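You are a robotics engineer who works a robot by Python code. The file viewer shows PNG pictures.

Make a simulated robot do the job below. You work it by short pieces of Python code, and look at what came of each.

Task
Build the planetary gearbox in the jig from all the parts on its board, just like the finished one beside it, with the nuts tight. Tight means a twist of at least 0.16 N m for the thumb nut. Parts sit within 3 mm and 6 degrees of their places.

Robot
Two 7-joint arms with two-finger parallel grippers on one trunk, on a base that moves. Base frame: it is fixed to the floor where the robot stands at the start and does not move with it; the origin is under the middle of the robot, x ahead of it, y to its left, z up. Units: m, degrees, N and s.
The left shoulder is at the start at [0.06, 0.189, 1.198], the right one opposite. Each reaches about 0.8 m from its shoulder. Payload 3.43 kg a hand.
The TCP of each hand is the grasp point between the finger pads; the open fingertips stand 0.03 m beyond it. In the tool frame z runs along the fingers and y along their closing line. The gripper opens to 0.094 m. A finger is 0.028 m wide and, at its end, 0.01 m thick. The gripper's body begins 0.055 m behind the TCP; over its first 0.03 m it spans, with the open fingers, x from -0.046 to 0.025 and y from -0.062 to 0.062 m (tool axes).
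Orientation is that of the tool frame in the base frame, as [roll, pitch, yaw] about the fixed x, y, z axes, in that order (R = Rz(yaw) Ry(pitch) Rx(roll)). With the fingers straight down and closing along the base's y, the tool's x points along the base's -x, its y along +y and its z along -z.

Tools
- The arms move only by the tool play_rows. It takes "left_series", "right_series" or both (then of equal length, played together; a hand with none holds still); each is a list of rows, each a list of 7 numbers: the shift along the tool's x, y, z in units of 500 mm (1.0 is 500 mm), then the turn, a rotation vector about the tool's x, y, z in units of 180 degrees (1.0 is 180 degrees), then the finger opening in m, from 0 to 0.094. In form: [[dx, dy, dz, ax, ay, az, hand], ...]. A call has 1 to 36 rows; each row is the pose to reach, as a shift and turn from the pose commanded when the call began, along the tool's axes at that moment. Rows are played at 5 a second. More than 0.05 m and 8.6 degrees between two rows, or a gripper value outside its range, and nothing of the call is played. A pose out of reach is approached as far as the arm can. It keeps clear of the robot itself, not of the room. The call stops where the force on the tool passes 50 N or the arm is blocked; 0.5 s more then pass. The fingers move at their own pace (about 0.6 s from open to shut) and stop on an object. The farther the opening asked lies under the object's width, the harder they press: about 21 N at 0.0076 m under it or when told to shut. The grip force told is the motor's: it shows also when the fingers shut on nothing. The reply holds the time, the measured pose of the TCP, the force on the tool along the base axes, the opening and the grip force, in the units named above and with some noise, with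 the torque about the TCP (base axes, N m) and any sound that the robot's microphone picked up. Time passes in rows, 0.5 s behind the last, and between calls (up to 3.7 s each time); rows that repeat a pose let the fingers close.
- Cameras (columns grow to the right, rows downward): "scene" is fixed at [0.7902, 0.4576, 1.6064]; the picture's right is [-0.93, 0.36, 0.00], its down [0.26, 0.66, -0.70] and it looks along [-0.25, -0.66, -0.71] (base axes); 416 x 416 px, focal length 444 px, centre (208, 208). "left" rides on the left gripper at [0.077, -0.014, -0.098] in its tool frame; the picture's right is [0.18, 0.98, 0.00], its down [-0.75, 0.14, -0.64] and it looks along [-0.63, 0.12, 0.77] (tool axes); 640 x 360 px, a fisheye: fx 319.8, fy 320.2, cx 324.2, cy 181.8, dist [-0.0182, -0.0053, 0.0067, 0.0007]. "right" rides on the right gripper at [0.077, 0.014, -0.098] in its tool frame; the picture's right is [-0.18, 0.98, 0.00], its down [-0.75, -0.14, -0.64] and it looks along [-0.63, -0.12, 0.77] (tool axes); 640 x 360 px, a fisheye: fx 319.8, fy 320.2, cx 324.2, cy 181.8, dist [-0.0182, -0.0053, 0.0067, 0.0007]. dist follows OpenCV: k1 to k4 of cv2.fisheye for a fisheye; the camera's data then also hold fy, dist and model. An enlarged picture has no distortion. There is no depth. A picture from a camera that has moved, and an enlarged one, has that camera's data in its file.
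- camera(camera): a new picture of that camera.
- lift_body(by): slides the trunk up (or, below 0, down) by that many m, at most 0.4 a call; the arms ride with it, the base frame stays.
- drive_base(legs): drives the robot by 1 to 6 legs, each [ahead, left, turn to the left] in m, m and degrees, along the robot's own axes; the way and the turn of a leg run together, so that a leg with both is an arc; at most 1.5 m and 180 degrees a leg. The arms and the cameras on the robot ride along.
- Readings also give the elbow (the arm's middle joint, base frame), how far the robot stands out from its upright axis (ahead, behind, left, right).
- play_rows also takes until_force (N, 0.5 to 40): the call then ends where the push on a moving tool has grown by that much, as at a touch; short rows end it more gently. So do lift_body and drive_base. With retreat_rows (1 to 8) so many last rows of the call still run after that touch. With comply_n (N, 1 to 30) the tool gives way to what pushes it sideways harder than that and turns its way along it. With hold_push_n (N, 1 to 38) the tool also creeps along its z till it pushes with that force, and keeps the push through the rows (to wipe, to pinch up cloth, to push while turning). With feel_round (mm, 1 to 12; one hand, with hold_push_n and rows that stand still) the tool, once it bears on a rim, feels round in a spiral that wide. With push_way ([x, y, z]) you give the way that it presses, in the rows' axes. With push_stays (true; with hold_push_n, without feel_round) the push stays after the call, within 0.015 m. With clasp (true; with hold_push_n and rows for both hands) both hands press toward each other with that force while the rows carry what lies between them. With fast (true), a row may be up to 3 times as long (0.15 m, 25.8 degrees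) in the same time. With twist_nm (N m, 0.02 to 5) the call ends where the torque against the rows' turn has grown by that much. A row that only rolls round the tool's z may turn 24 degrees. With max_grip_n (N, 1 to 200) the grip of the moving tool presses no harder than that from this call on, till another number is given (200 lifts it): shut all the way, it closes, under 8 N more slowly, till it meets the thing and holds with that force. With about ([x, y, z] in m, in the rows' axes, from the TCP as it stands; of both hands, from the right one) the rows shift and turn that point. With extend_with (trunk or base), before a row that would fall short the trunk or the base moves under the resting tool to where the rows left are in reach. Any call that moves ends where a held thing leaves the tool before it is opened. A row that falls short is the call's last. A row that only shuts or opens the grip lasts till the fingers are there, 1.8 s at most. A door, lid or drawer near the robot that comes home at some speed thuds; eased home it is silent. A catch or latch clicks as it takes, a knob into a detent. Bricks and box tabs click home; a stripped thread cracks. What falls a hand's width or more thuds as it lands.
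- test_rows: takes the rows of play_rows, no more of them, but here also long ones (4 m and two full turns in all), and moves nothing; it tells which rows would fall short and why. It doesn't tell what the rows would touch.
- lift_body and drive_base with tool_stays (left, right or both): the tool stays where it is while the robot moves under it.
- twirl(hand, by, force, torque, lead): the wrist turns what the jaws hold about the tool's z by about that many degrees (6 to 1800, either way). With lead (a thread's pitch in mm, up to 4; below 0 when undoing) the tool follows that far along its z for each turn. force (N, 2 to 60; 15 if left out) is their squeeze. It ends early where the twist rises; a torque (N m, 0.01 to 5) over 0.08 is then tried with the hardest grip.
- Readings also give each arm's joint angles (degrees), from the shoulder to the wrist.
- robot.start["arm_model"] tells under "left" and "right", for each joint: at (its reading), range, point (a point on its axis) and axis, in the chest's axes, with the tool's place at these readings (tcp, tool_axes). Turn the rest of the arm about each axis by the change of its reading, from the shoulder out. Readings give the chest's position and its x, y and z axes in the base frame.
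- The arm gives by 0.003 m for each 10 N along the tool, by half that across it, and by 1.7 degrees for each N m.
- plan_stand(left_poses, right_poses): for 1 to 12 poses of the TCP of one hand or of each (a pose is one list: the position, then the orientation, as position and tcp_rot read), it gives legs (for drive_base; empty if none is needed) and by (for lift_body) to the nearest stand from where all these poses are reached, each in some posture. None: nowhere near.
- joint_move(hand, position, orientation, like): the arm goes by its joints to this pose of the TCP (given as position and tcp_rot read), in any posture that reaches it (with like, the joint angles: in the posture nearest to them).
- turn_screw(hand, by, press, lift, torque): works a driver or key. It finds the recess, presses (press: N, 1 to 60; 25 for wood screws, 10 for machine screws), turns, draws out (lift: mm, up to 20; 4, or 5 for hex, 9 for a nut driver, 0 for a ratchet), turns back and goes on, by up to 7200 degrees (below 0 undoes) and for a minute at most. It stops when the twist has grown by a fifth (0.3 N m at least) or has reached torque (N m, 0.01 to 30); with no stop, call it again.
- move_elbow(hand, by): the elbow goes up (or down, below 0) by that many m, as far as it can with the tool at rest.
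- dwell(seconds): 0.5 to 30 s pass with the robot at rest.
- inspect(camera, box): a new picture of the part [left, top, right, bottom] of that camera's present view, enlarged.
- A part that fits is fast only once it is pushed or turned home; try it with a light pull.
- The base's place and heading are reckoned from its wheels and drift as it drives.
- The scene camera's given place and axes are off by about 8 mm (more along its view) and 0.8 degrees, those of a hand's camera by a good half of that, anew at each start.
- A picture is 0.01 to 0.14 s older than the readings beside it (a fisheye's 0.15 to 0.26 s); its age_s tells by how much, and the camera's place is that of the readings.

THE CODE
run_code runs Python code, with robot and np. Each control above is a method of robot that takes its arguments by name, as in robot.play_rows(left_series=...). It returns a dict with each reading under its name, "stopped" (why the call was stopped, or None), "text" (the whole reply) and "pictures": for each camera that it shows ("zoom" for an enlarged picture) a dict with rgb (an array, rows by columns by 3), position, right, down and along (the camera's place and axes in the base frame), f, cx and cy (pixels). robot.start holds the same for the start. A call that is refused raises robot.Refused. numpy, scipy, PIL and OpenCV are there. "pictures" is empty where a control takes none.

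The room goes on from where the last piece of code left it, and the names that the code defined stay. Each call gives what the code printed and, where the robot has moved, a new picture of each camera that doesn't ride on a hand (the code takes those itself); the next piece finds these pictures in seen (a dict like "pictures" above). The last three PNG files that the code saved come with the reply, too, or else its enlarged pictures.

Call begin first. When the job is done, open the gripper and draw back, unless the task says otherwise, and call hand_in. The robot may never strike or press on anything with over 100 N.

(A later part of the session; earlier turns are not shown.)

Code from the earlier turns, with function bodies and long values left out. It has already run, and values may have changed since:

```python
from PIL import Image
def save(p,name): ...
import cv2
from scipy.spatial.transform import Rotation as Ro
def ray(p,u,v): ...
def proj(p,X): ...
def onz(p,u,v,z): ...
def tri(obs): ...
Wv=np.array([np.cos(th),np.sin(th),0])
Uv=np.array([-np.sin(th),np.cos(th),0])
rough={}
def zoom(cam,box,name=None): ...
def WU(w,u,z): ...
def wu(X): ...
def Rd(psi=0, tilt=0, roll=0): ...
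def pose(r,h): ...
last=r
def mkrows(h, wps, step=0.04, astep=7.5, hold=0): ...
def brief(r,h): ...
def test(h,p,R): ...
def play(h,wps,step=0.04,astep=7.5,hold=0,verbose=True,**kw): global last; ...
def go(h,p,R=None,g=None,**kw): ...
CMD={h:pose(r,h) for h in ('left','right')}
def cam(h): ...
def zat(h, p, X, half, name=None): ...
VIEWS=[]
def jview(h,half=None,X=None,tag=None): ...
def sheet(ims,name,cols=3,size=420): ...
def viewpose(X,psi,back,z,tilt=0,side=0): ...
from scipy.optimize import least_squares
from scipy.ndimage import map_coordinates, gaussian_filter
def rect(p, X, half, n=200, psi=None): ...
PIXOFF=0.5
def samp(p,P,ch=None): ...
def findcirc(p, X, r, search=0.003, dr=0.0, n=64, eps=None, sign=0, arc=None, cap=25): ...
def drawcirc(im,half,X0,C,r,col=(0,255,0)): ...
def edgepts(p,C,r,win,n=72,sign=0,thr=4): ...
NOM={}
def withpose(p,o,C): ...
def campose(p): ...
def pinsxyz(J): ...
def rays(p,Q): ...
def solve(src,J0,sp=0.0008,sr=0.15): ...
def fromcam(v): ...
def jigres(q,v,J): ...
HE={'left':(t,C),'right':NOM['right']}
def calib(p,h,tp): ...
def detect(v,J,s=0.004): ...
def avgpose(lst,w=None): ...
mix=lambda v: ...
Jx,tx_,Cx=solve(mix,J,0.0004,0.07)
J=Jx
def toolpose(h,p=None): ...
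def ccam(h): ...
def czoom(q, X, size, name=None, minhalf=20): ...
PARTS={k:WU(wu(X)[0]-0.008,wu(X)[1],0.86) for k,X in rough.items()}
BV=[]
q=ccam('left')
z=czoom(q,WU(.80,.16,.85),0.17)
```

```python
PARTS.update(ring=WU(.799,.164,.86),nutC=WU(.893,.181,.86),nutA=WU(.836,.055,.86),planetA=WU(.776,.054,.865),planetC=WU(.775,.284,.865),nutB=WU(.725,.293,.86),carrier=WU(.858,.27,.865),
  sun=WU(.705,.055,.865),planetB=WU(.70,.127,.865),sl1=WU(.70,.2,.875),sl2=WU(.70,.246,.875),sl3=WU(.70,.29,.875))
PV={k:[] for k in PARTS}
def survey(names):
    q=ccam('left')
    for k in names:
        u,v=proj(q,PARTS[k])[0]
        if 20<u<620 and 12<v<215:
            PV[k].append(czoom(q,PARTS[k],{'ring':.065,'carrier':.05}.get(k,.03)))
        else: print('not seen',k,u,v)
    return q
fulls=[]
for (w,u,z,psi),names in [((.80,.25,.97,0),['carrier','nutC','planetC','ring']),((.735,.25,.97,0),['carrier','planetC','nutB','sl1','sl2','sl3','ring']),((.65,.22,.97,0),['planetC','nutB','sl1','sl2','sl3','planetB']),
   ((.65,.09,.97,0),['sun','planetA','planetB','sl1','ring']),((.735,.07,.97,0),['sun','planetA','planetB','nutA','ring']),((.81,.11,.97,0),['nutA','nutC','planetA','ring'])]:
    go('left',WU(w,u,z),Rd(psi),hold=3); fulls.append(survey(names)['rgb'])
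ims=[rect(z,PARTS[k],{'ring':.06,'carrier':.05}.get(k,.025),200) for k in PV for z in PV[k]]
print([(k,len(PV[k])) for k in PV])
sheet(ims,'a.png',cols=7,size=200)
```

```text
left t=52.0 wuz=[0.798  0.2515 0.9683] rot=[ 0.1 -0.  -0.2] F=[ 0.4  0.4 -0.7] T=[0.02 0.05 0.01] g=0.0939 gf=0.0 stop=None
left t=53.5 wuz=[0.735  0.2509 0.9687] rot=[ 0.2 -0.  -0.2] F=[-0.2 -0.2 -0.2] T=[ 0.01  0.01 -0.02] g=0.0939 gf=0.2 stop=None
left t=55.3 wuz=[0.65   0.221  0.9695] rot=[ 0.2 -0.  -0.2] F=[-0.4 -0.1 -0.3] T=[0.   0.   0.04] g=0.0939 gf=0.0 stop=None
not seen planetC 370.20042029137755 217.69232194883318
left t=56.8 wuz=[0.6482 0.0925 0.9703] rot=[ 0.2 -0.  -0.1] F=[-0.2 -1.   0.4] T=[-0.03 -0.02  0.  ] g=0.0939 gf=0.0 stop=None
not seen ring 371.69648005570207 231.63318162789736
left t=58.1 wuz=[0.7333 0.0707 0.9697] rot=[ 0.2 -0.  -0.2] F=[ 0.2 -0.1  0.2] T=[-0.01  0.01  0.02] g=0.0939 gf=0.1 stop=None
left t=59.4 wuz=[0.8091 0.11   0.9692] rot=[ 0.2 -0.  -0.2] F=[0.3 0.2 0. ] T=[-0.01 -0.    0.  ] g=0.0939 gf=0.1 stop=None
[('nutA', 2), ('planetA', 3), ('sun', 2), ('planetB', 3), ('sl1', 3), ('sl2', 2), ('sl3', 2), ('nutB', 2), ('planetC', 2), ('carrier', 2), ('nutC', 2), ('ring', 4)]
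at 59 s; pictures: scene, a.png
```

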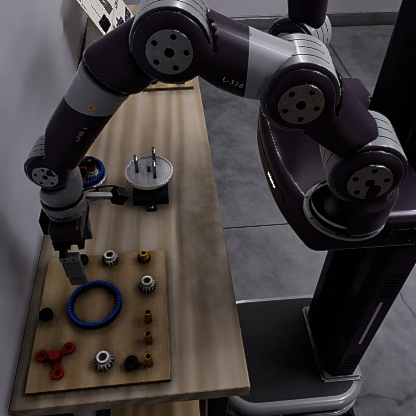

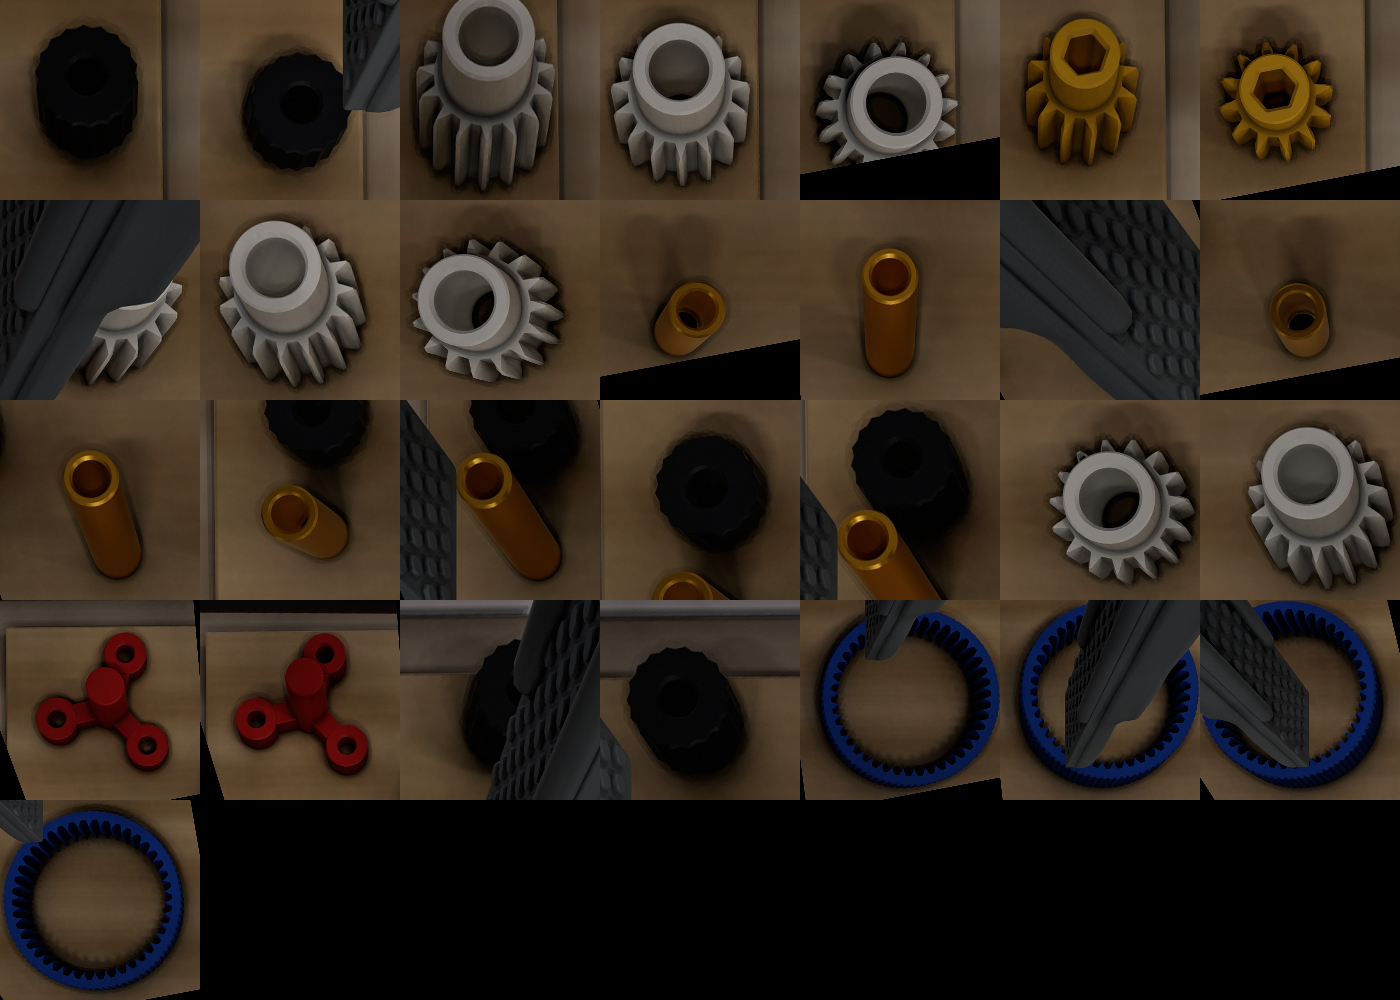

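```python
def unrect(X,half,n,a,b): return X-(a-(n-1)/2)*2*half/n*Uv-(b-(n-1)/2)*2*half/n*Wv
clk={'nutA':{0:(86,75),1:(101,104)},'planetA':{0:(90,36),1:(79,69),2:(96,102)},'sun':{0:(85,54),1:(73,88)},'planetB':{1:(75,67),2:(64,100)},'sl1':{0:(97,109),1:(90,77)},'sl2':{0:(97,110),1:(91,78)},'sl3':{0:(89,113),1:(84,80)},'nutB':{0:(107,88),1:(102,58)},'planetC':{0:(109,97),1:(107,73)},'carrier':{0:(105,90),1:(105,77)}}
RAD={'nut':.0052,'pla':.0078,'sun':.0085,'sl1':.0045,'sl2':.0045,'sl3':.0045,'car':.009}
TOP={};ims=[]
for k,c in clk.items():
    half={'carrier':.05}.get(k,.025)
    obs=[(PV[k][i],*proj(PV[k][i],unrect(PARTS[k],half,200,*ab))[0]) for i,ab in c.items()]
    X,e=tri(obs);o2=[];rs=[]
    for z,u,v in obs:
        C,rr,s=findcirc(z,onz(z,u,v,X[2]),RAD[k[:3]],0.001,0.0008);o2.append((z,*proj(z,C)[0]));rs.append(round(rr*1000,2))
        ims.append(drawcirc(rect(z,C,0.02,280),0.02,C,C,rr))
    X2,e2=tri(o2);TOP[k]=X2;print(k,wu(X),e,wu(X2),e2,rs)
for a,b in zip([(57,119),(125,54),(147,147)],[(56,119),(125,53),(146,146)]):
    print(wu(tri([(PV['carrier'][i],*proj(PV['carrier'][i],unrect(PARTS['carrier'],.05,200,*ab))[0]) for i,ab in enumerate((a,b))])[0]))
sheet(ims,'a.png',cols=5,size=280)
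```

```text
nutA [0.8261 0.0579 0.8781] [0.0, 0.0] [0.8272 0.0578 0.8766] [0.1, 0.1] [np.float64(4.32), np.float64(5.02)]
planetA [0.7717 0.0583 0.884 ] [0.4, 0.3, 0.2] [0.7716 0.0585 0.8841] [0.2, 0.3, 0.1] [np.float64(6.82), np.float64(6.86), np.float64(6.84)]
sun [0.7033 0.0604 0.8839] [0.4, 0.4] [0.7032 0.0603 0.8841] [0.2, 0.2] [np.float64(7.95), np.float64(7.98)]
planetB [0.6961 0.128  0.8834] [0.3, 0.3] [0.6961 0.128  0.8834] [0.3, 0.3] [np.float64(6.85), np.float64(6.86)]
sl1 [0.6947 0.2028 0.8907] [0.5, 0.5] [0.6946 0.203  0.8918] [0.5, 0.5] [np.float64(4.92), np.float64(4.91)]
sl2 [0.6945 0.245  0.8907] [0.6, 0.6] [0.6942 0.2449 0.891 ] [0.6, 0.6] [np.float64(4.3), np.float64(4.34)]
sl3 [0.6937 0.2868 0.8914] [0.7, 0.7] [0.6937 0.2869 0.8912] [0.6, 0.6] [np.float64(4.27), np.float64(4.29)]
nutB [0.7228 0.286  0.8762] [0.6, 0.6] [0.7237 0.2867 0.8746] [0.7, 0.7] [np.float64(5.06), np.float64(4.33)]
planetC [0.7713 0.2777 0.8821] [0.2, 0.2] [0.7713 0.2778 0.8819] [0.2, 0.2] [np.float64(6.94), np.float64(6.91)]
carrier [0.8501 0.2641 0.8835] [0.0, 0.0] [0.8538 0.265  0.8801] [0.2, 0.2] [np.float64(9.09), np.float64(8.73)]
[0.8485 0.2916 0.8647]
[0.8795 0.2571 0.8666]
[0.8334 0.2464 0.8665]
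at 59 s; pictures: a.png
```

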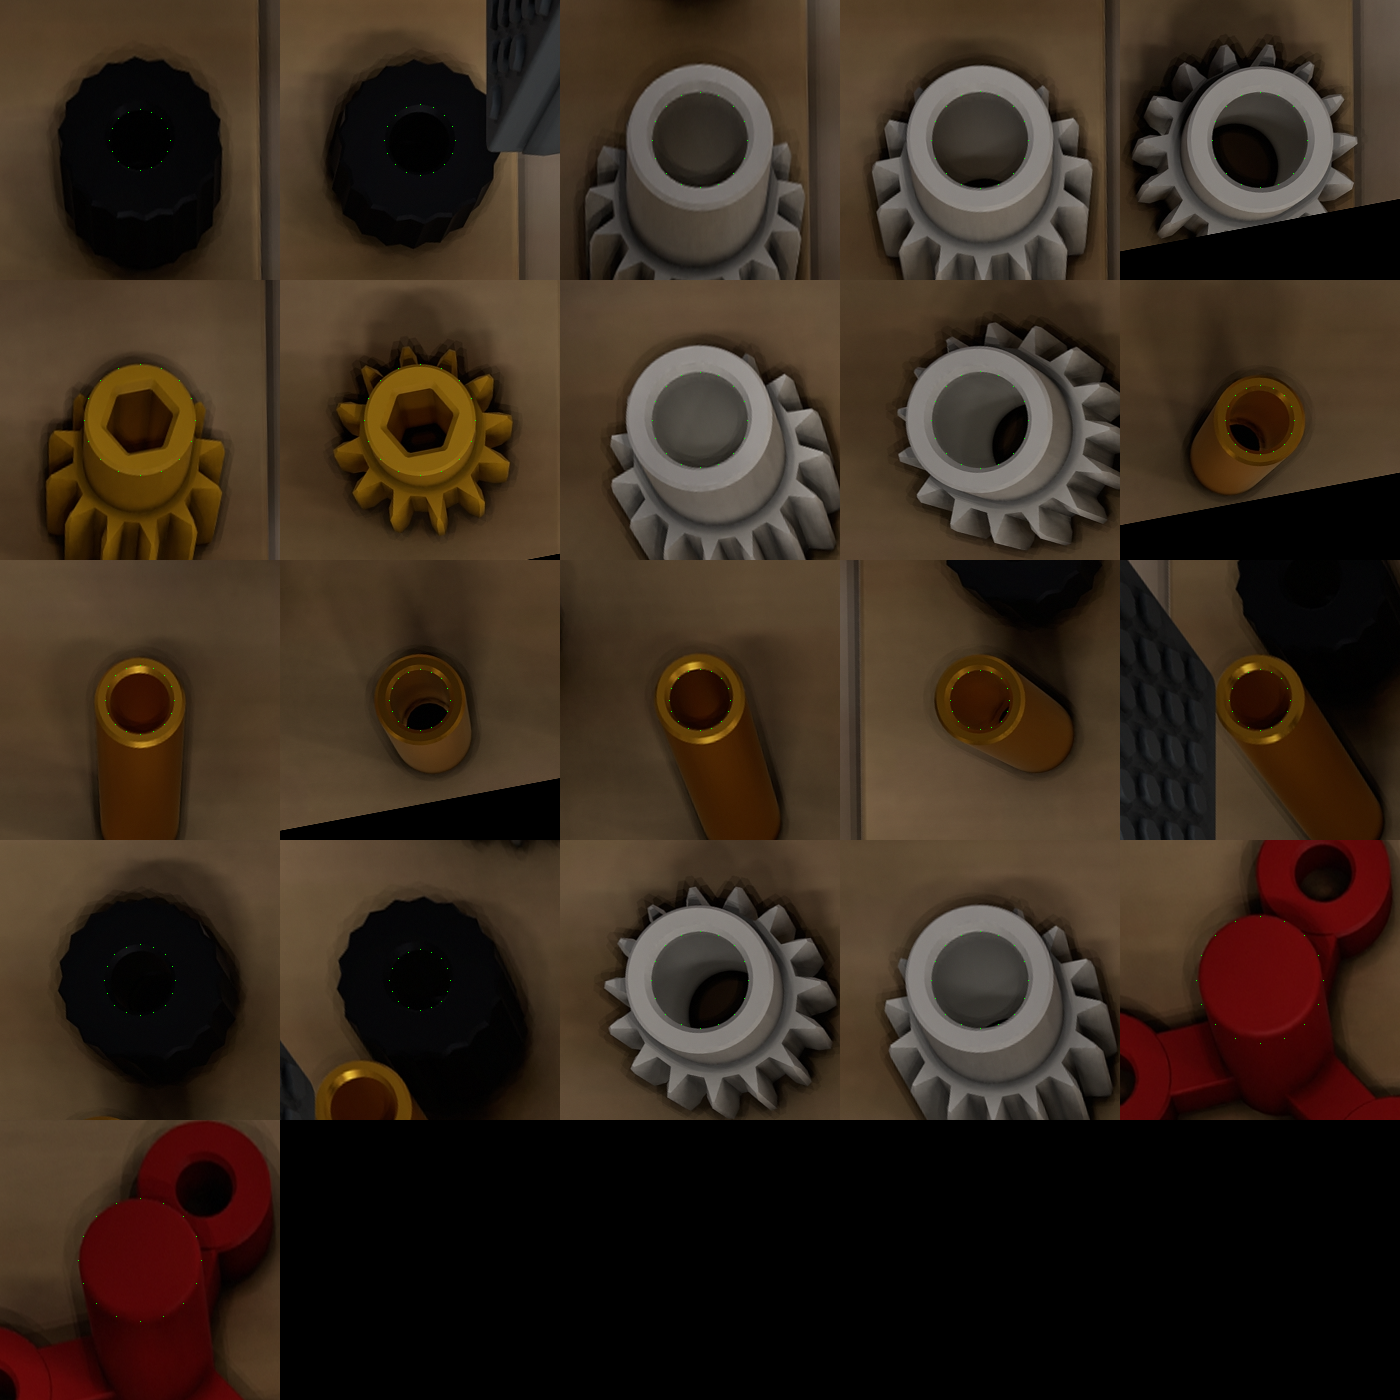

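```python
JC=WU(J[0],J[1],0.94)
def lookpose(h,X,az,el,dist,up=0):
    # camera at distance dist from X, seen direction azimuth az (0 = looking along +w), el below horizontal; up: X lies so many deg above picture centre
    tilt=-(50.0-el)-up
    R=Rd(az,tilt)
    d=np.cos(np.radians(el))*(np.cos(np.radians(az))*Wv+np.sin(np.radians(az))*Uv)-np.array([0,0,np.sin(np.radians(el))])
    o=X-d*dist
    return o-R.apply(HE[h][0]),R
for az in (40,55,70,90):
  for el,up in ((15,5),(20,0),(25,-5)):
    p_,R_=lookpose('right',JC,az,el,0.27,up)
    print(az,el,wu(p_),test('right',p_,R_)[:230])
```

```text
40 15 [ 0.59   -0.2503  0.9843] every row is in reach
40 20 [ 0.5906 -0.2497  0.986 ] every row is in reach
40 25 [ 0.59   -0.2503  0.9884] every row is in reach
55 15 [ 0.6192 -0.272   0.9843] every row is in reach
55 20 [ 0.6196 -0.2714  0.986 ] every row is in reach
55 25 [ 0.6192 -0.272   0.9884] every row is in reach
70 15 [ 0.653  -0.2855  0.9843] every row is in reach
70 20 [ 0.6533 -0.2848  0.986 ] every row is in reach
70 25 [ 0.653  -0.2855  0.9884] every row is in reach
90 15 [ 0.7014 -0.2891  0.9843] every row is in reach
90 20 [ 0.7014 -0.2883  0.986 ] every row is in reach
90 25 [ 0.7014 -0.2891  0.9884] every row is in reach
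at 59 s; pictures: scene
```

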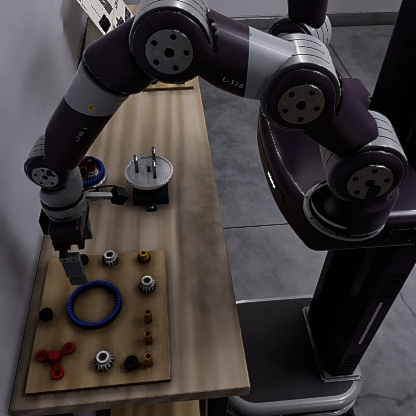

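```python
OBS=lookpose('right',JC,70,12,0.29,6)
print(wu(OBS[0]),test('right',*OBS))
go('right',WU(0.60,-0.36,1.08),Rd(60,-20))
r=go('right',*OBS,hold=3)
print(r['text'])
q=ccam('right');save(q,'a.png')
z=czoom(q,JC,0.07,'b.png');RJ=z
z=czoom(q,WU(.85,-.172,.94),0.07,'c.png');RM=z
```

```text
[ 0.6457 -0.3056  0.9833] every row is in reach
right t=61.8 wuz=[ 0.6011 -0.3603  1.0778] rot=[ 10.13 -17.96  59.35] F=[ 0.5 -0.2 -0.6] T=[-0.03 -0.02 -0.02] g=0.0939 gf=0.0 stop=None
right t=63.2 wuz=[ 0.6469 -0.3059  0.9826] rot=[ 26.37 -38.19  66.29] F=[ 0.8  0.1 -0.3] T=[ 0.02 -0.   -0.02] g=0.0939 gf=0.1 stop=None
time: 63.2
left_position: [0.8089, -0.1101, 0.9692]
left_tcp_rot: [179.8, 0.0, 164.3]
left_force: [1.8, -0.6, 0.1]
left_mean force: [-0.03, -0.26, 0.01]
left_wrist_torque: [-0.03, 0.05, 0.0]
left_gripper_width: 0.0939
left_finger_force: 0.1
left_joint angles: [-7.1, 43.5, 12.9, 87.2, -0.3, 36.3, 7.2]
left_elbow: [0.6317, -0.0362, 1.3747]
right_position: [0.5416, -0.4676, 0.9826]
right_tcp_rot: [-179.7, 43.7, -125.5]
right_force: [-0.6, 0.8, -0.3]
right_mean force: [0.77, -0.15, -0.3]
right_wrist_torque: [0.02, -0.01, -0.02]
right_gripper_width: 0.0939
right_finger_force: 0.1
right_joint angles: [44.0, 25.8, 36.6, 103.2, 54.5, 51.0, -163.2]
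right_elbow: [0.4063, -0.4926, 1.3855]
right joints allow a turn about the tool's z of: [340.0, -10.0]
trunk travel left (down, up): [-0.77, 0.22]
robot x, y, heading: [0.2826, -0.1048, -15.4]
stands out: [0.554, 0.26, 0.262, 0.471]
chest position: [0.2856, -0.1044, 1.1969]
chest axes: [[0.9634, -0.2681, -0.0014], [0.2681, 0.9634, 0.0006], [0.0012, -0.001, 1.0]]
at 63 s; pictures: scene, a.png, b.png, c.png
```

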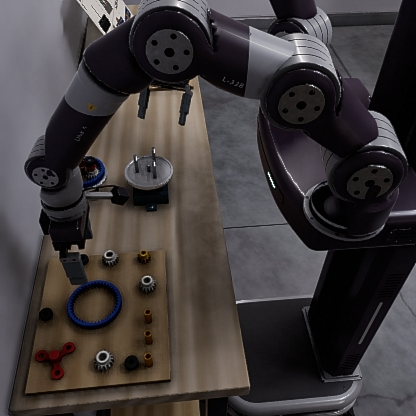

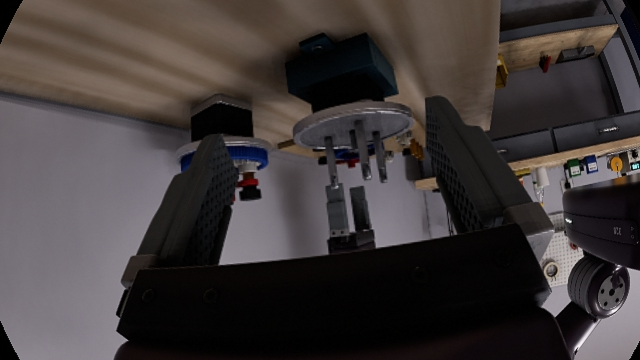

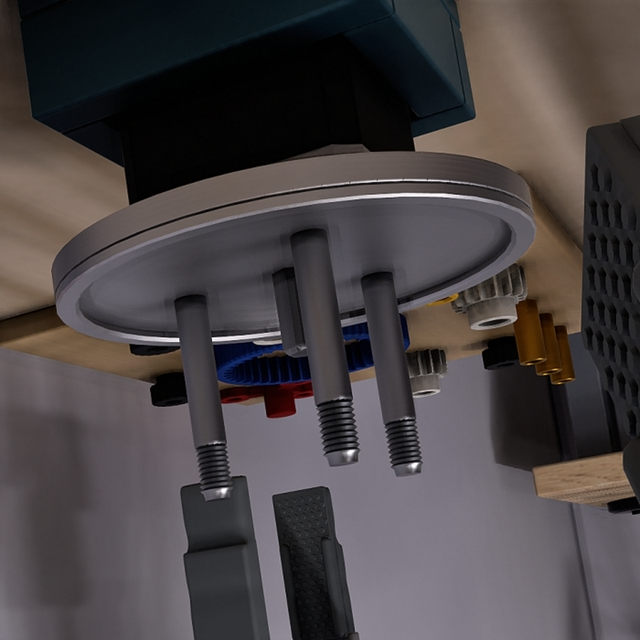

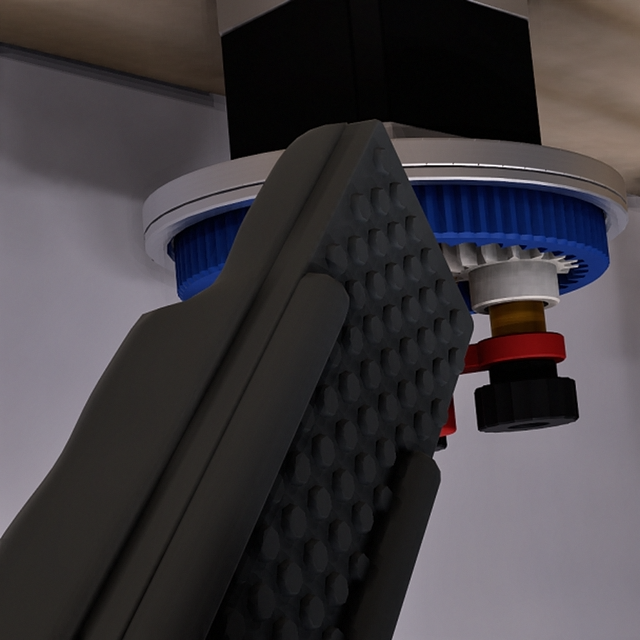

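```python
def side(p,X,hw,hh,res=0.0002,grid=True,name=None):
    # upright view on the vertical plane through X facing the camera
    d=X-p['position'];d[2]=0;d/=np.linalg.norm(d);rt=np.array([d[1],-d[0],0])
    nx=int(2*hw/res);ny=int(2*hh/res)
    A,B=np.meshgrid((np.arange(nx)-(nx-1)/2)*res,(np.arange(ny)-(ny-1)/2)*res)
    P=X+A.reshape(-1,1)*rt-B.reshape(-1,1)*np.array([0,0,1.])
    q=(proj(p,P)-PIXOFF).astype(np.float32)
    im=cv2.remap(p['rgb'],q[:,0].reshape(ny,nx),q[:,1].reshape(ny,nx),cv2.INTER_CUBIC)
    im=(255*(im/255.)**0.7).astype(np.uint8)
    if grid:
        for zz in np.arange(np.ceil((X[2]-hh)*200),np.floor((X[2]+hh)*200)+1)/200:
            y=int(round((ny-1)/2-(zz-X[2])/res));cv2.line(im,(0,y),(12,y),(0,255,0),1);cv2.line(im,(nx//2-3,y),(nx//2+3,y),(0,255,0),1)
            if round(zz*200)%2==0: cv2.putText(im,f'{zz:.2f}',(14,y+4),0,0.4,(0,255,0),1)
    if name: Image.fromarray(im).save(name)
    return im
MC=WU(.85,-.172,.94)
pp=lookpose('right',MC,45,8,0.27,8);print(wu(pp[0]),test('right',*pp))
r=go('right',*pp,hold=3)
q=ccam('right');z=czoom(q,MC,0.07);RM=z
side(z,MC,0.07,0.06,0.00014,name='a.png')
side(RJ,JC,0.07,0.05,0.00014,name='b.png')
r=go('right',*OBS,hold=3)
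```

```text
[ 0.7589 -0.2829  0.9736] every row is in reach
right t=64.7 wuz=[ 0.7595 -0.2852  0.9737] rot=[ 19.52 -47.17  42.36] F=[0.7 0.3 0. ] T=[0. 0. 0.] g=0.0939 gf=0.2 stop=None
right t=66.2 wuz=[ 0.6476 -0.3067  0.9821] rot=[ 26.61 -38.15  66.2 ] F=[-0.7 -0.3  0. ] T=[-0.04 -0.01 -0.02] g=0.0939 gf=0.1 stop=None
at 66 s; pictures: scene, a.png, b.png
```

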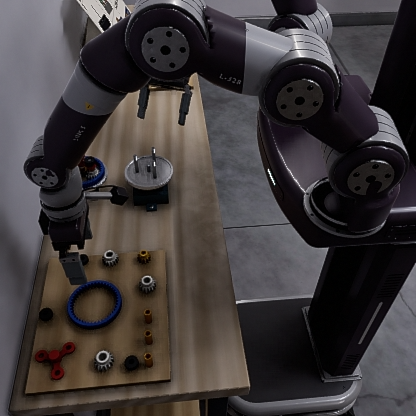

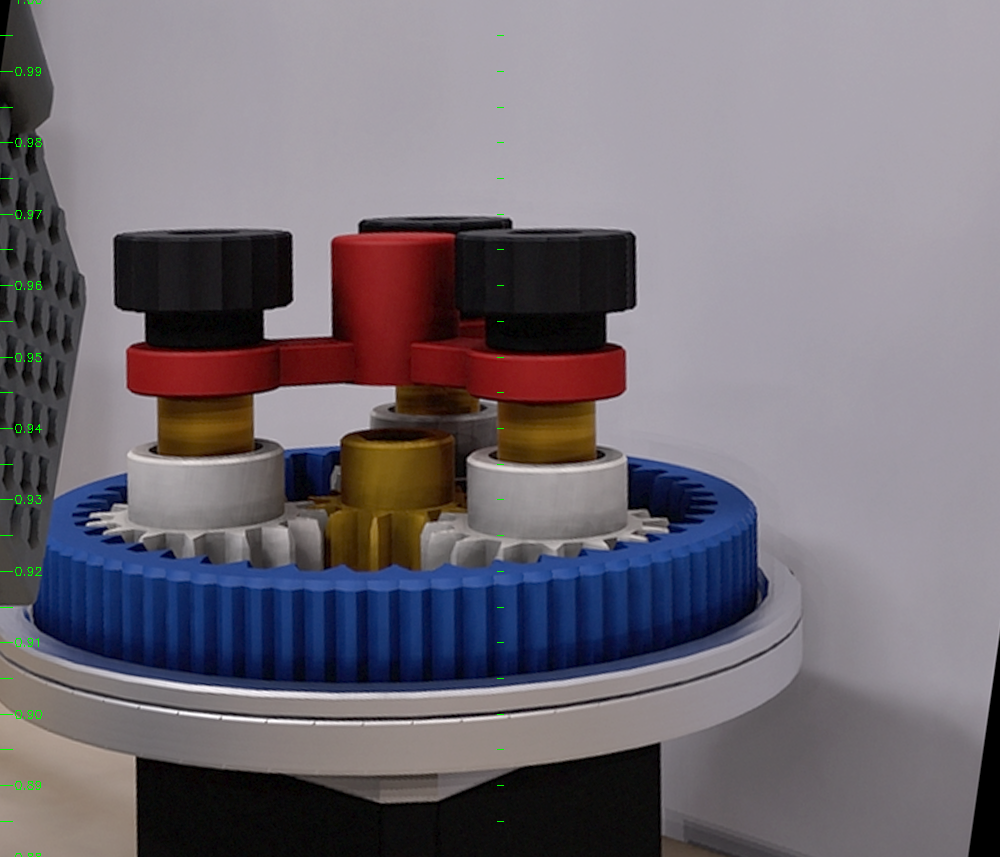

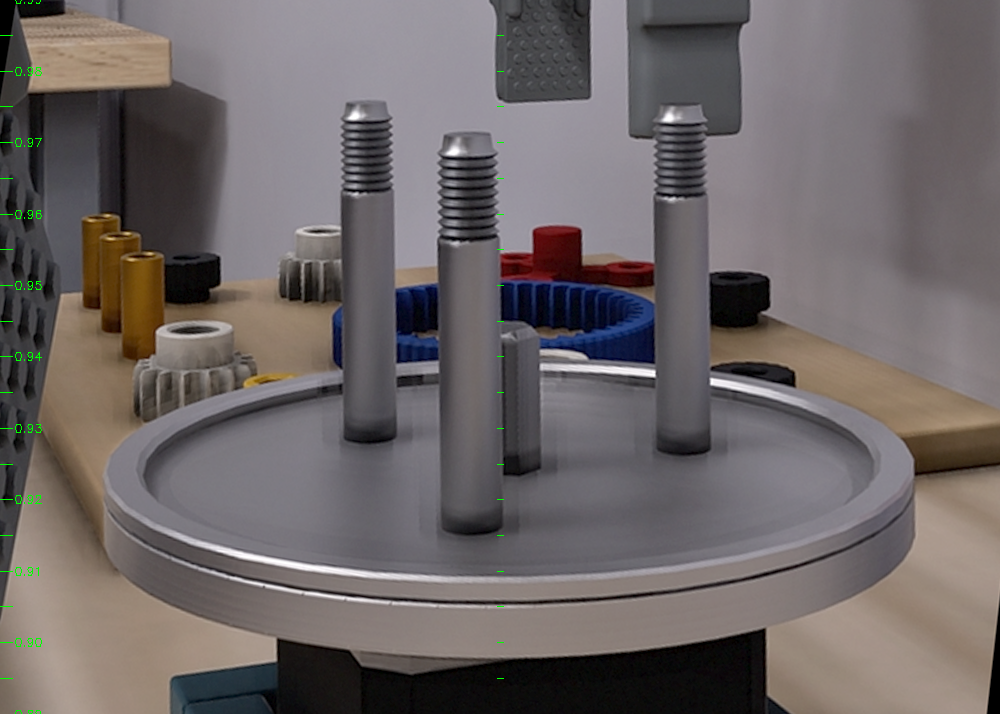

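```python
def prof(p,C,r,n=1440):
    a=np.linspace(0,2*np.pi,n,endpoint=False);D=np.cos(a)[:,None]*Wv+np.sin(a)[:,None]*Uv
    return a,samp(p,C+D*r)
def bright(im,g=0.6): return (255*(im/255.)**g).astype(np.uint8)
ims=[]
for i in (0,3):
    ims.append(bright(rect(PV['ring'][i],WU(.7965,.1645,.874),0.056,700)))
sheet(ims,'a.png',cols=2,size=700)
ims=[bright(rect(PV['sun'][1],TOP['sun'],0.018,450)),bright(rect(PV['planetC'][0],TOP['planetC']-[0,0,.01],0.02,450))]
for i in (1,14):
    v=VIEWS[i];q=calib(v['z'],'left',mix(v));ims.append(bright(rect(q,WU(J[0],J[1],0.938),0.008,450)))
ims+=[bright(rect(PV['sun'][1],TOP['sun']-[0,0,.01],0.018,450)),bright(rect(PV['planetA'][1],TOP['planetA']-[0,0,.01],0.02,450))]
sheet(ims,'b.png',cols=3,size=450)
```

```text
at 66 s; pictures: a.png, b.png
```

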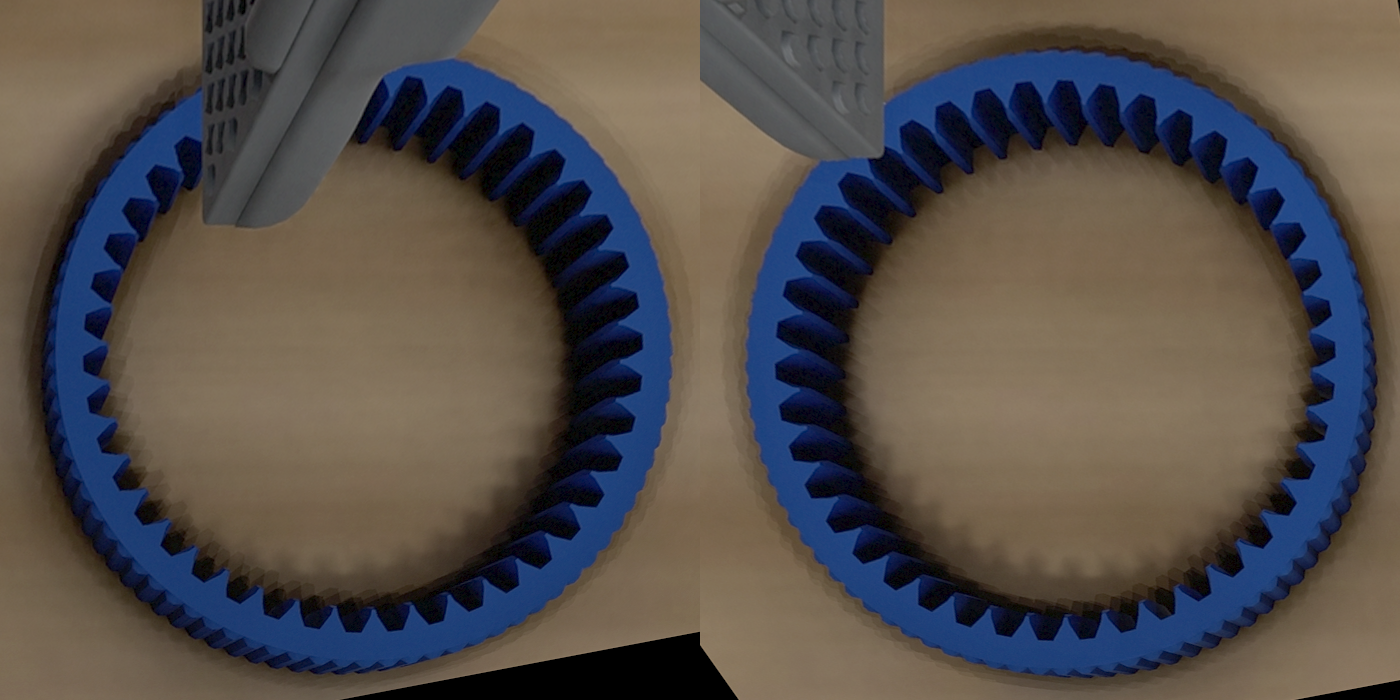

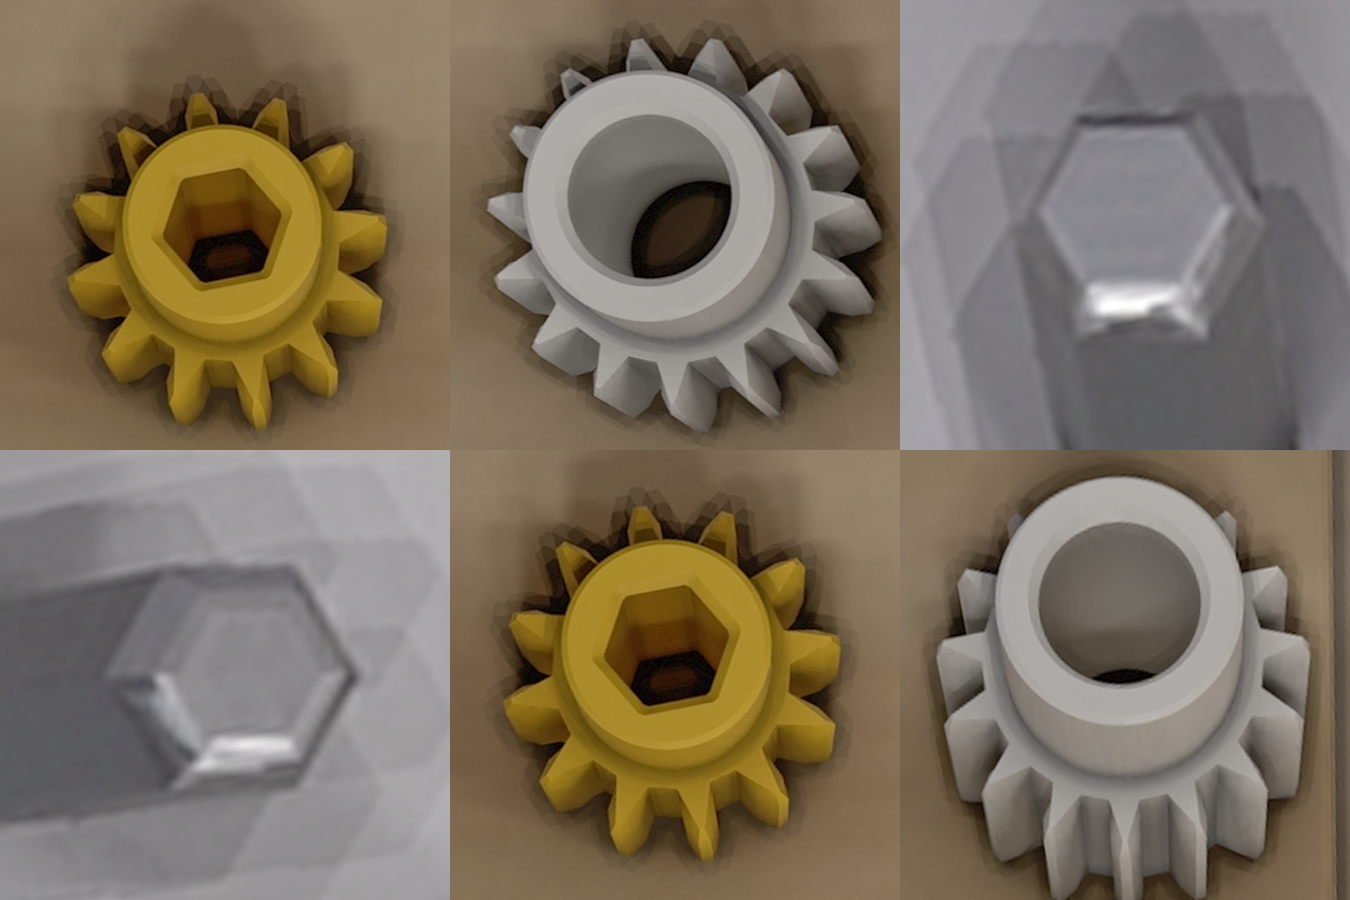

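```python
TW=np.stack([Wv,Uv,[0,0,1.]],1)  # wuz -> base
def circ_c(r,z=0,n=60,c=(0,0),sg=1):
    a=np.linspace(0,2*np.pi,n,endpoint=False);D=np.stack([np.cos(a),np.sin(a),0*a],1)
    return D*r+[c[0],c[1],z],D*sg
def seg_c(a,b,n,flip=False):
    a=np.array(a,float);b=np.array(b,float);t=(np.arange(n)+.5)/n;d=(b-a)/np.linalg.norm(b-a);nr=np.array([d[1],-d[0],0])*(-1 if flip else 1)
    return a+np.outer(t,b-a),np.tile(nr,(n,1))
def cat(*cs): return np.vstack([c[0] for c in cs]),np.vstack([c[1] for c in cs])
def rep(c,n): 
    return cat(*[(Ro.from_euler('z',360*i/n,degrees=True).apply(c[0]),Ro.from_euler('z',360*i/n,degrees=True).apply(c[1])) for i in range(n)])
def objpts(x,P):
    # x: w,u,z,yaw(deg),tilt about w,tilt about u (deg)
    R=(Ro.from_rotvec([x[4],x[5],0],degrees=True)*Ro.from_euler('z',x[3],degrees=True))
    return (R.apply(P)+x[:3])@TW.T
def chan(p,mode):
    key='c_'+mode
    if key not in p:
        g=gaussian_filter(p['rgb'].astype(np.float32),(0.7,0.7,0))
        p[key]={'gray':g.mean(-1),'blue':g[...,2]-g[...,0]*1.0,'red':g[...,0]-g[...,1],'gold':g[...,0]-g[...,2]}[mode]
    return p[key]
def fitc(ps,cont,x0,free=(0,1,2,3),mode='gray',wins=(12,6,3,2),thr=1.5,signed=True,prior=None,verbose=False):
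    # normals point from bright (object) to dark
    if isinstance(ps,dict): ps=[ps]
    P,N=cont;x=np.array(x0,float);free=list(free);sc=np.array([1e-3]*3+[1]*3)
    for win in wins:
        M=[]
        for p in ps:
            I=chan(p,mode);H,W=I.shape
            q=proj(p,objpts(x,P));T=np.cross(N,[0,0,1.]);T[np.linalg.norm(T,axis=1)<.1]=[1,0,0]
            if len(cont)>2: T=cont[2]
            tq=proj(p,objpts(x,P+T*1e-4))-q;nq=proj(p,objpts(x,P+N*1e-4))-q
            n=np.stack([tq[:,1],-tq[:,0]],1);n/=np.linalg.norm(n,axis=1)[:,None];n*=np.sign((n*nq).sum(1))[:,None]
            t=np.arange(-win-1,win+1.01,0.5);S=q[:,None,:]+n[:,None,:]*t[None,:,None]-PIXOFF
            V=map_coordinates(I,[S[...,1],S[...,0]],order=1,mode='nearest');G=V[:,:-2]-V[:,2:]
            if not signed: G=np.abs(G)
            j=(G*np.exp(-0.5*(t[1:-1]/(win*1.2))**2)).argmax(1);i=np.arange(len(j));jj=np.clip(j,1,G.shape[1]-2)
            den=G[i,jj-1]-2*G[i,jj]+G[i,jj+1];d=np.clip(0.5*(G[i,jj-1]-G[i,jj+1])/np.where(den==0,-1,den),-1,1)
            ok=(j==jj)&(G[i,j]>thr)&(q[:,0]>win)&(q[:,1]>win)&(q[:,0]<W-win)&(q[:,1]<H-win)
            M.append((p,P[ok],n[ok],(q+n*(t[jj+1]+d*.5)[:,None])[ok]))
        def f(y):
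            xx=x.copy();xx[free]=y*sc[free]
            r=[((proj(p,objpts(xx,Pk))-e)*n).sum(1) for p,Pk,n,e in M if len(Pk)]
            if prior is not None: r.append(((xx-np.array(x0))/np.array(prior))[free])
            return np.concatenate(r)
        s=least_squares(f,x[free]/sc[free],loss='cauchy',f_scale=max(0.5,win/4),diff_step=1e-6);x[free]=s.x*sc[free]
    r=f(s.x);info=f'n={len(r)}/{len(P)*len(ps)} inl={(np.abs(r)<1).sum()} med={np.median(np.abs(r)):.2f}'
    return x,info
def over(p,cont,x,col=(0,255,0),im=None,g=0.7):
    im=bright(p['rgb'],g) if im is None else im
    for q in proj(p,objpts(x,cont[0]))-PIXOFF:
        if np.isfinite(q).all(): cv2.circle(im,(int(round(q[0]*8)),int(round(q[1]*8))),6,col,-1,cv2.LINE_AA,3)
    return im
# ring: gap centred on +x
gap=cat(seg_c((.0445,-.0007,0),(.0445,.0007,0),2,True),seg_c((.0442,.00125,0),(.0422,.0022,0),2,True),seg_c((.0422,-.0022,0),(.0442,-.00125,0),2,True))
RINGC=rep(gap,42)
def ringphase(p,x):
    a=np.linspace(0,2*np.pi,1680,endpoint=False);P=np.stack([np.cos(a),np.sin(a),0*a],1)*.0436
    xx=np.array(x);xx[3]=0;q=proj(p,objpts(xx,P))-PIXOFF;V=map_coordinates(chan(p,'blue'),[q[:,1],q[:,0]],order=1)
    return np.degrees(np.angle(np.sum(-V*np.exp(42j*a))))/42
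ims=[];xs=[]
for i,(a,b) in {0:(363,358),3:(356,360)}.items():
    p=PV['ring'][i];x=np.r_[wu(unrect(WU(.7965,.1645,.874),.056,700,a,b)),0,0,0];x[3]=ringphase(p,x)
    x,info=fitc(p,RINGC,x,mode='blue',wins=(5,3,2));print(x,info);xs.append(x);ims.append(over(p,RINGC,x))
print(fitc([PV['ring'][0],PV['ring'][3]],RINGC,np.mean(xs,0),mode='blue',wins=(6,4,3)))
sheet(ims,'a.png',cols=2,size=640)
```

```text
[ 0.7956  0.1629  0.8754 -2.0261  0.      0.    ] n=224/252 inl=213 med=0.35
[ 0.7943  0.163   0.8756 -2.0755  0.      0.    ] n=250/252 inl=248 med=0.37
(array([ 0.7943,  0.163 ,  0.8757, -2.0758,  0.    ,  0.    ]), 'n=380/504 inl=279 med=0.49')
at 66 s; pictures: a.png
```

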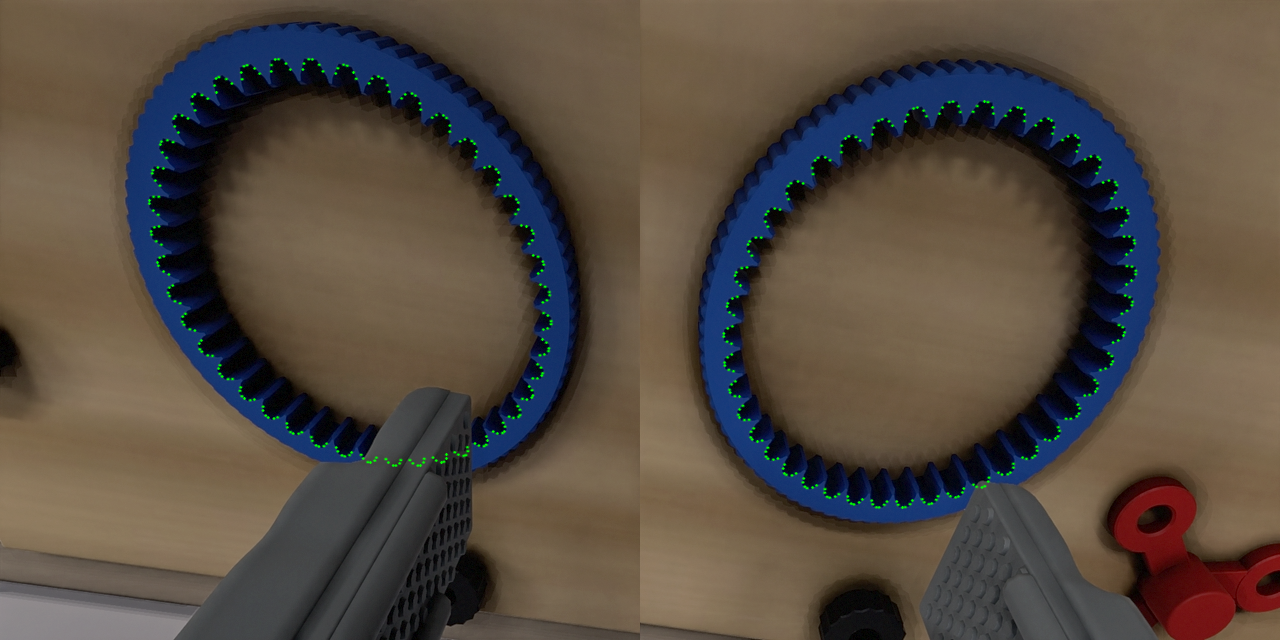

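```python
go('left',WU(0.72,0.0,1.04),Rd(0),g=0.02)
r=go('left',WU(J[0],J[1],1.01),Rd(70),g=0.02,hold=3)
q=ccam('right');z=czoom(q,WU(J[0],J[1],1.0),0.06);F1=z
a=side(z,WU(J[0],J[1],1.0),0.05,0.05,0.00015)
r=go('left',WU(J[0],J[1],1.01),Rd(-20),g=0.02,hold=3)
q=ccam('right');z=czoom(q,WU(J[0],J[1],1.0),0.06);F2=z
b=side(z,WU(J[0],J[1],1.0),0.05,0.05,0.00015)
Image.fromarray(np.hstack([a,b])).save('a.png')
q=ccam('left');tp=q['tp'];FZ=czoom(q,tp[0]+tp[1].apply([0,0,0.025]),0.035)
im=bright(FZ['rgb'])
for sy in (-1,1):
    for sx in (-1,1):
        for zz in (0.03,0.0):
            u,v=proj(FZ,tp[0]+tp[1].apply([sx*.014,sy*.01,zz]))[0];cv2.circle(im,(int(u),int(v)),2,(0,255,0),-1)
Image.fromarray(im).save('b.png')
```

```text
left t=67.6 wuz=[0.7202 0.0021 1.0384] rot=[-0.  -0.1 -0.1] F=[-0.2  0.6 -0.3] T=[-0.02 -0.01  0.03] g=0.0197 gf=0.0 stop=None
left t=70.3 wuz=[ 0.6876 -0.1494  1.0095] rot=[-0.26 -0.18 70.4 ] F=[ 0.2 -0.1  0. ] T=[0.03 0.02 0.  ] g=0.0197 gf=0.1 stop=None
left t=73.6 wuz=[ 0.6876 -0.1491  1.0097] rot=[ -0.1    0.02 -19.9 ] F=[-0.  -0.1 -0. ] T=[ 0.   -0.01 -0.01] g=0.0197 gf=0.1 stop=None
at 74 s; pictures: scene, a.png, b.png
```

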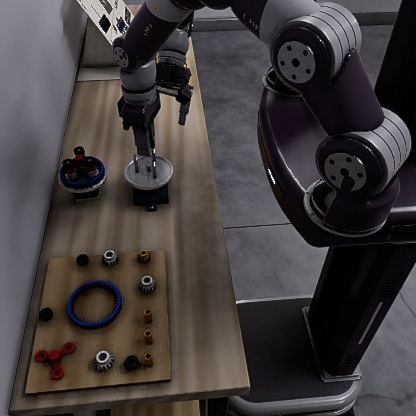

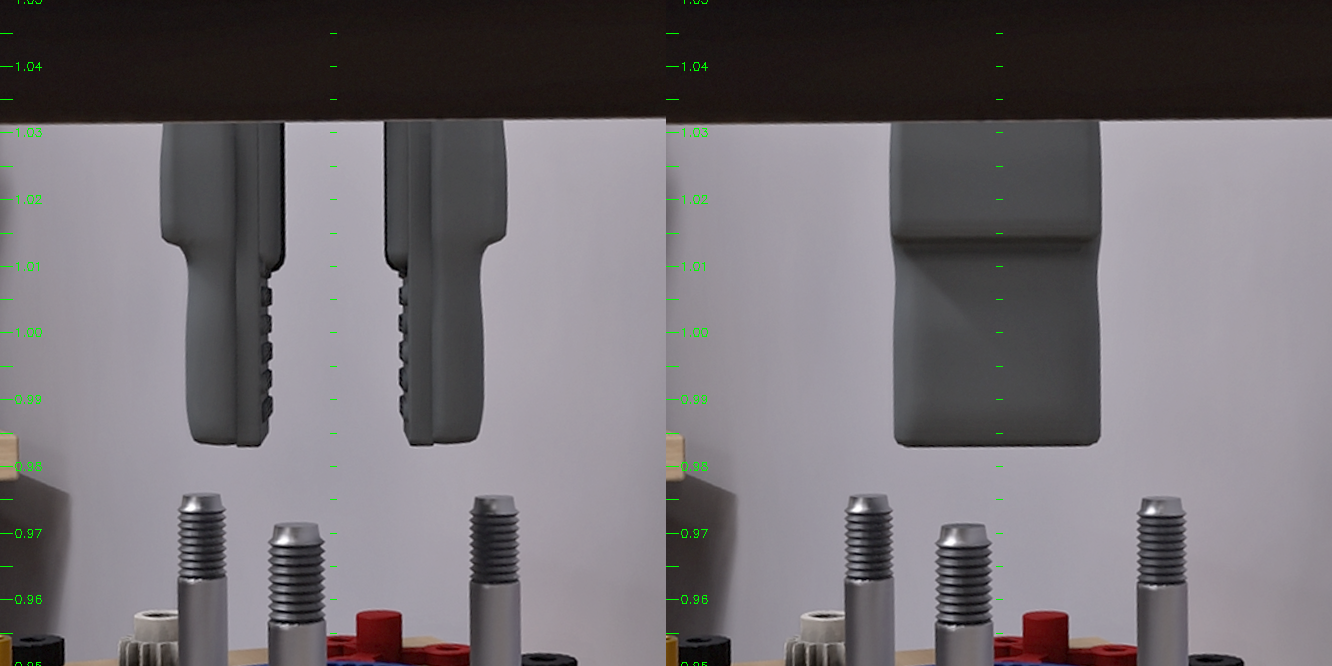

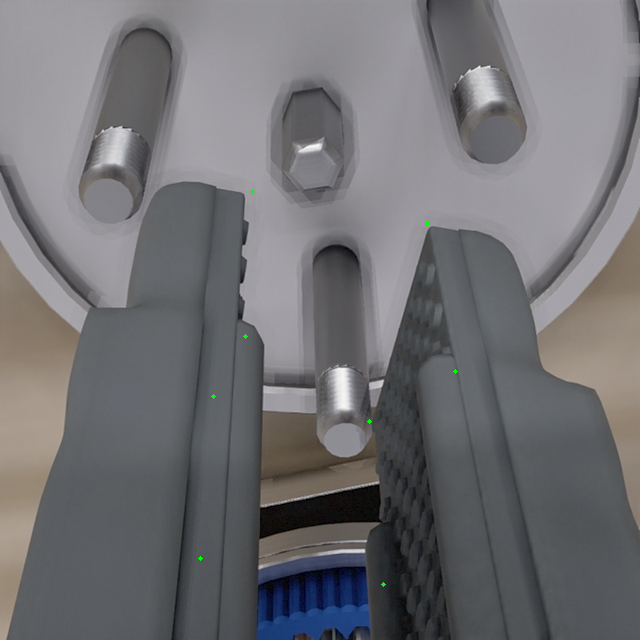

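```python
def unside(p,X,hw,hh,res,a,b):
    d=X-p['position'];d[2]=0;d/=np.linalg.norm(d);rt=np.array([d[1],-d[0],0])
    nx=int(2*hw/res);ny=int(2*hh/res)
    return proj(p,X+(a-(nx-1)/2)*res*rt-(b-(ny-1)/2)*res*np.array([0,0,1.]))[0]
PINS=pinsxyz(J)
tops=[unside(F1,WU(J[0],J[1],1.0),.05,.05,.00015,*ab) for ab in ((493,498),(296,526),(202,496))]
Xs=WU(J[0],J[1],1.0)
tops2=[unside(RJ,JC,.07,.05,.00014,*ab) for ab in ((682,105),(467,135),(366,102))]
bots2=[unside(RJ,JC,.07,.05,.00014,*ab) for ab in ((684,446),(472,523),(370,434))]
def f(x):
    r=[]
    for p,T,B in ((F1,tops,None),(RJ,tops2,bots2)):
        o,C=campose(p);q=withpose(p,o+x[:3],Ro.from_rotvec(x[3:6]).as_matrix()@C)
        r+=list((proj(q,PINS)-T).ravel()/(3 if B is None else 1))
        if B is not None: r+=list((proj(q,np.array(PINS)-[0,0,x[6]])-B).ravel())
    return np.r_[r,x[3:6]/0.007]
s=least_squares(f,[0,0,0,0,0,0,.051],x_scale=.001);print(s.x,s.fun.round(1))
tp=RJ['tp'];o,C=campose(RJ)
HE['right']=(tp[1].inv().apply(o+s.x[:3]-tp[0]),tp[1].inv().as_matrix()@Ro.from_rotvec(s.x[3:6]).as_matrix()@C);print(HE['right'][0])
FLOOR=J[2]-s.x[6];print('floor',FLOOR)
ring=np.array([.795,.163,.8755,-2.05,0,0])
def dirv(a): return np.cos(np.radians(a))*Wv+np.sin(np.radians(a))*Uv
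ga=ring[3]+60-4.286
go('left',WU(0.72,0.0,1.04),Rd(-25),g=0.026)
gp=WU(*ring[:3])+dirv(ga)*0.0441
r=go('left',np.r_[gp[:2],0.925],Rd(ga-90),g=0.026,hold=3)
q=ccam('left');save(q,'a.png')
z=czoom(q,WU(*ring[:3]),0.06)
x,info=fitc(z,RINGC,ring,mode='blue',wins=(8,4,2));print(x,info)
Image.fromarray(over(z,RINGC,x)).save('b.png')
```

```text
[ 0.0037  0.0004 -0.0033  0.0006  0.0117  0.0115  0.0489] [-2.1  0.3 -1.7  0.5 -1.3  0.2  0.9 -0.1 -0.5  0.4  0.5 -0.6  0.2  0.   0.2  0.1  0.9 -0.4  0.1  1.7  1.6]
[ 0.0775  0.0112 -0.0938]
floor 0.9202344523583906
left t=74.8 wuz=[0.7194 0.0003 1.0403] rot=[ -0.15   0.24 -24.9 ] F=[ 0.8 -0.1  0.5] T=[-0.02 -0.01  0.  ] g=0.0256 gf=0.1 stop=None
left t=76.9 wuz=[0.8205 0.1992 0.924 ] rot=[  0.19  -0.06 -36.1 ] F=[ 0.6  0.5 -0.5] T=[-0.03  0.01 -0.01] g=0.0256 gf=0.0 stop=None
[ 0.7951  0.1636  0.8749 -2.0426  0.      0.    ] n=219/252 inl=213 med=0.35
at 77 s; pictures: scene, a.png, b.png
```

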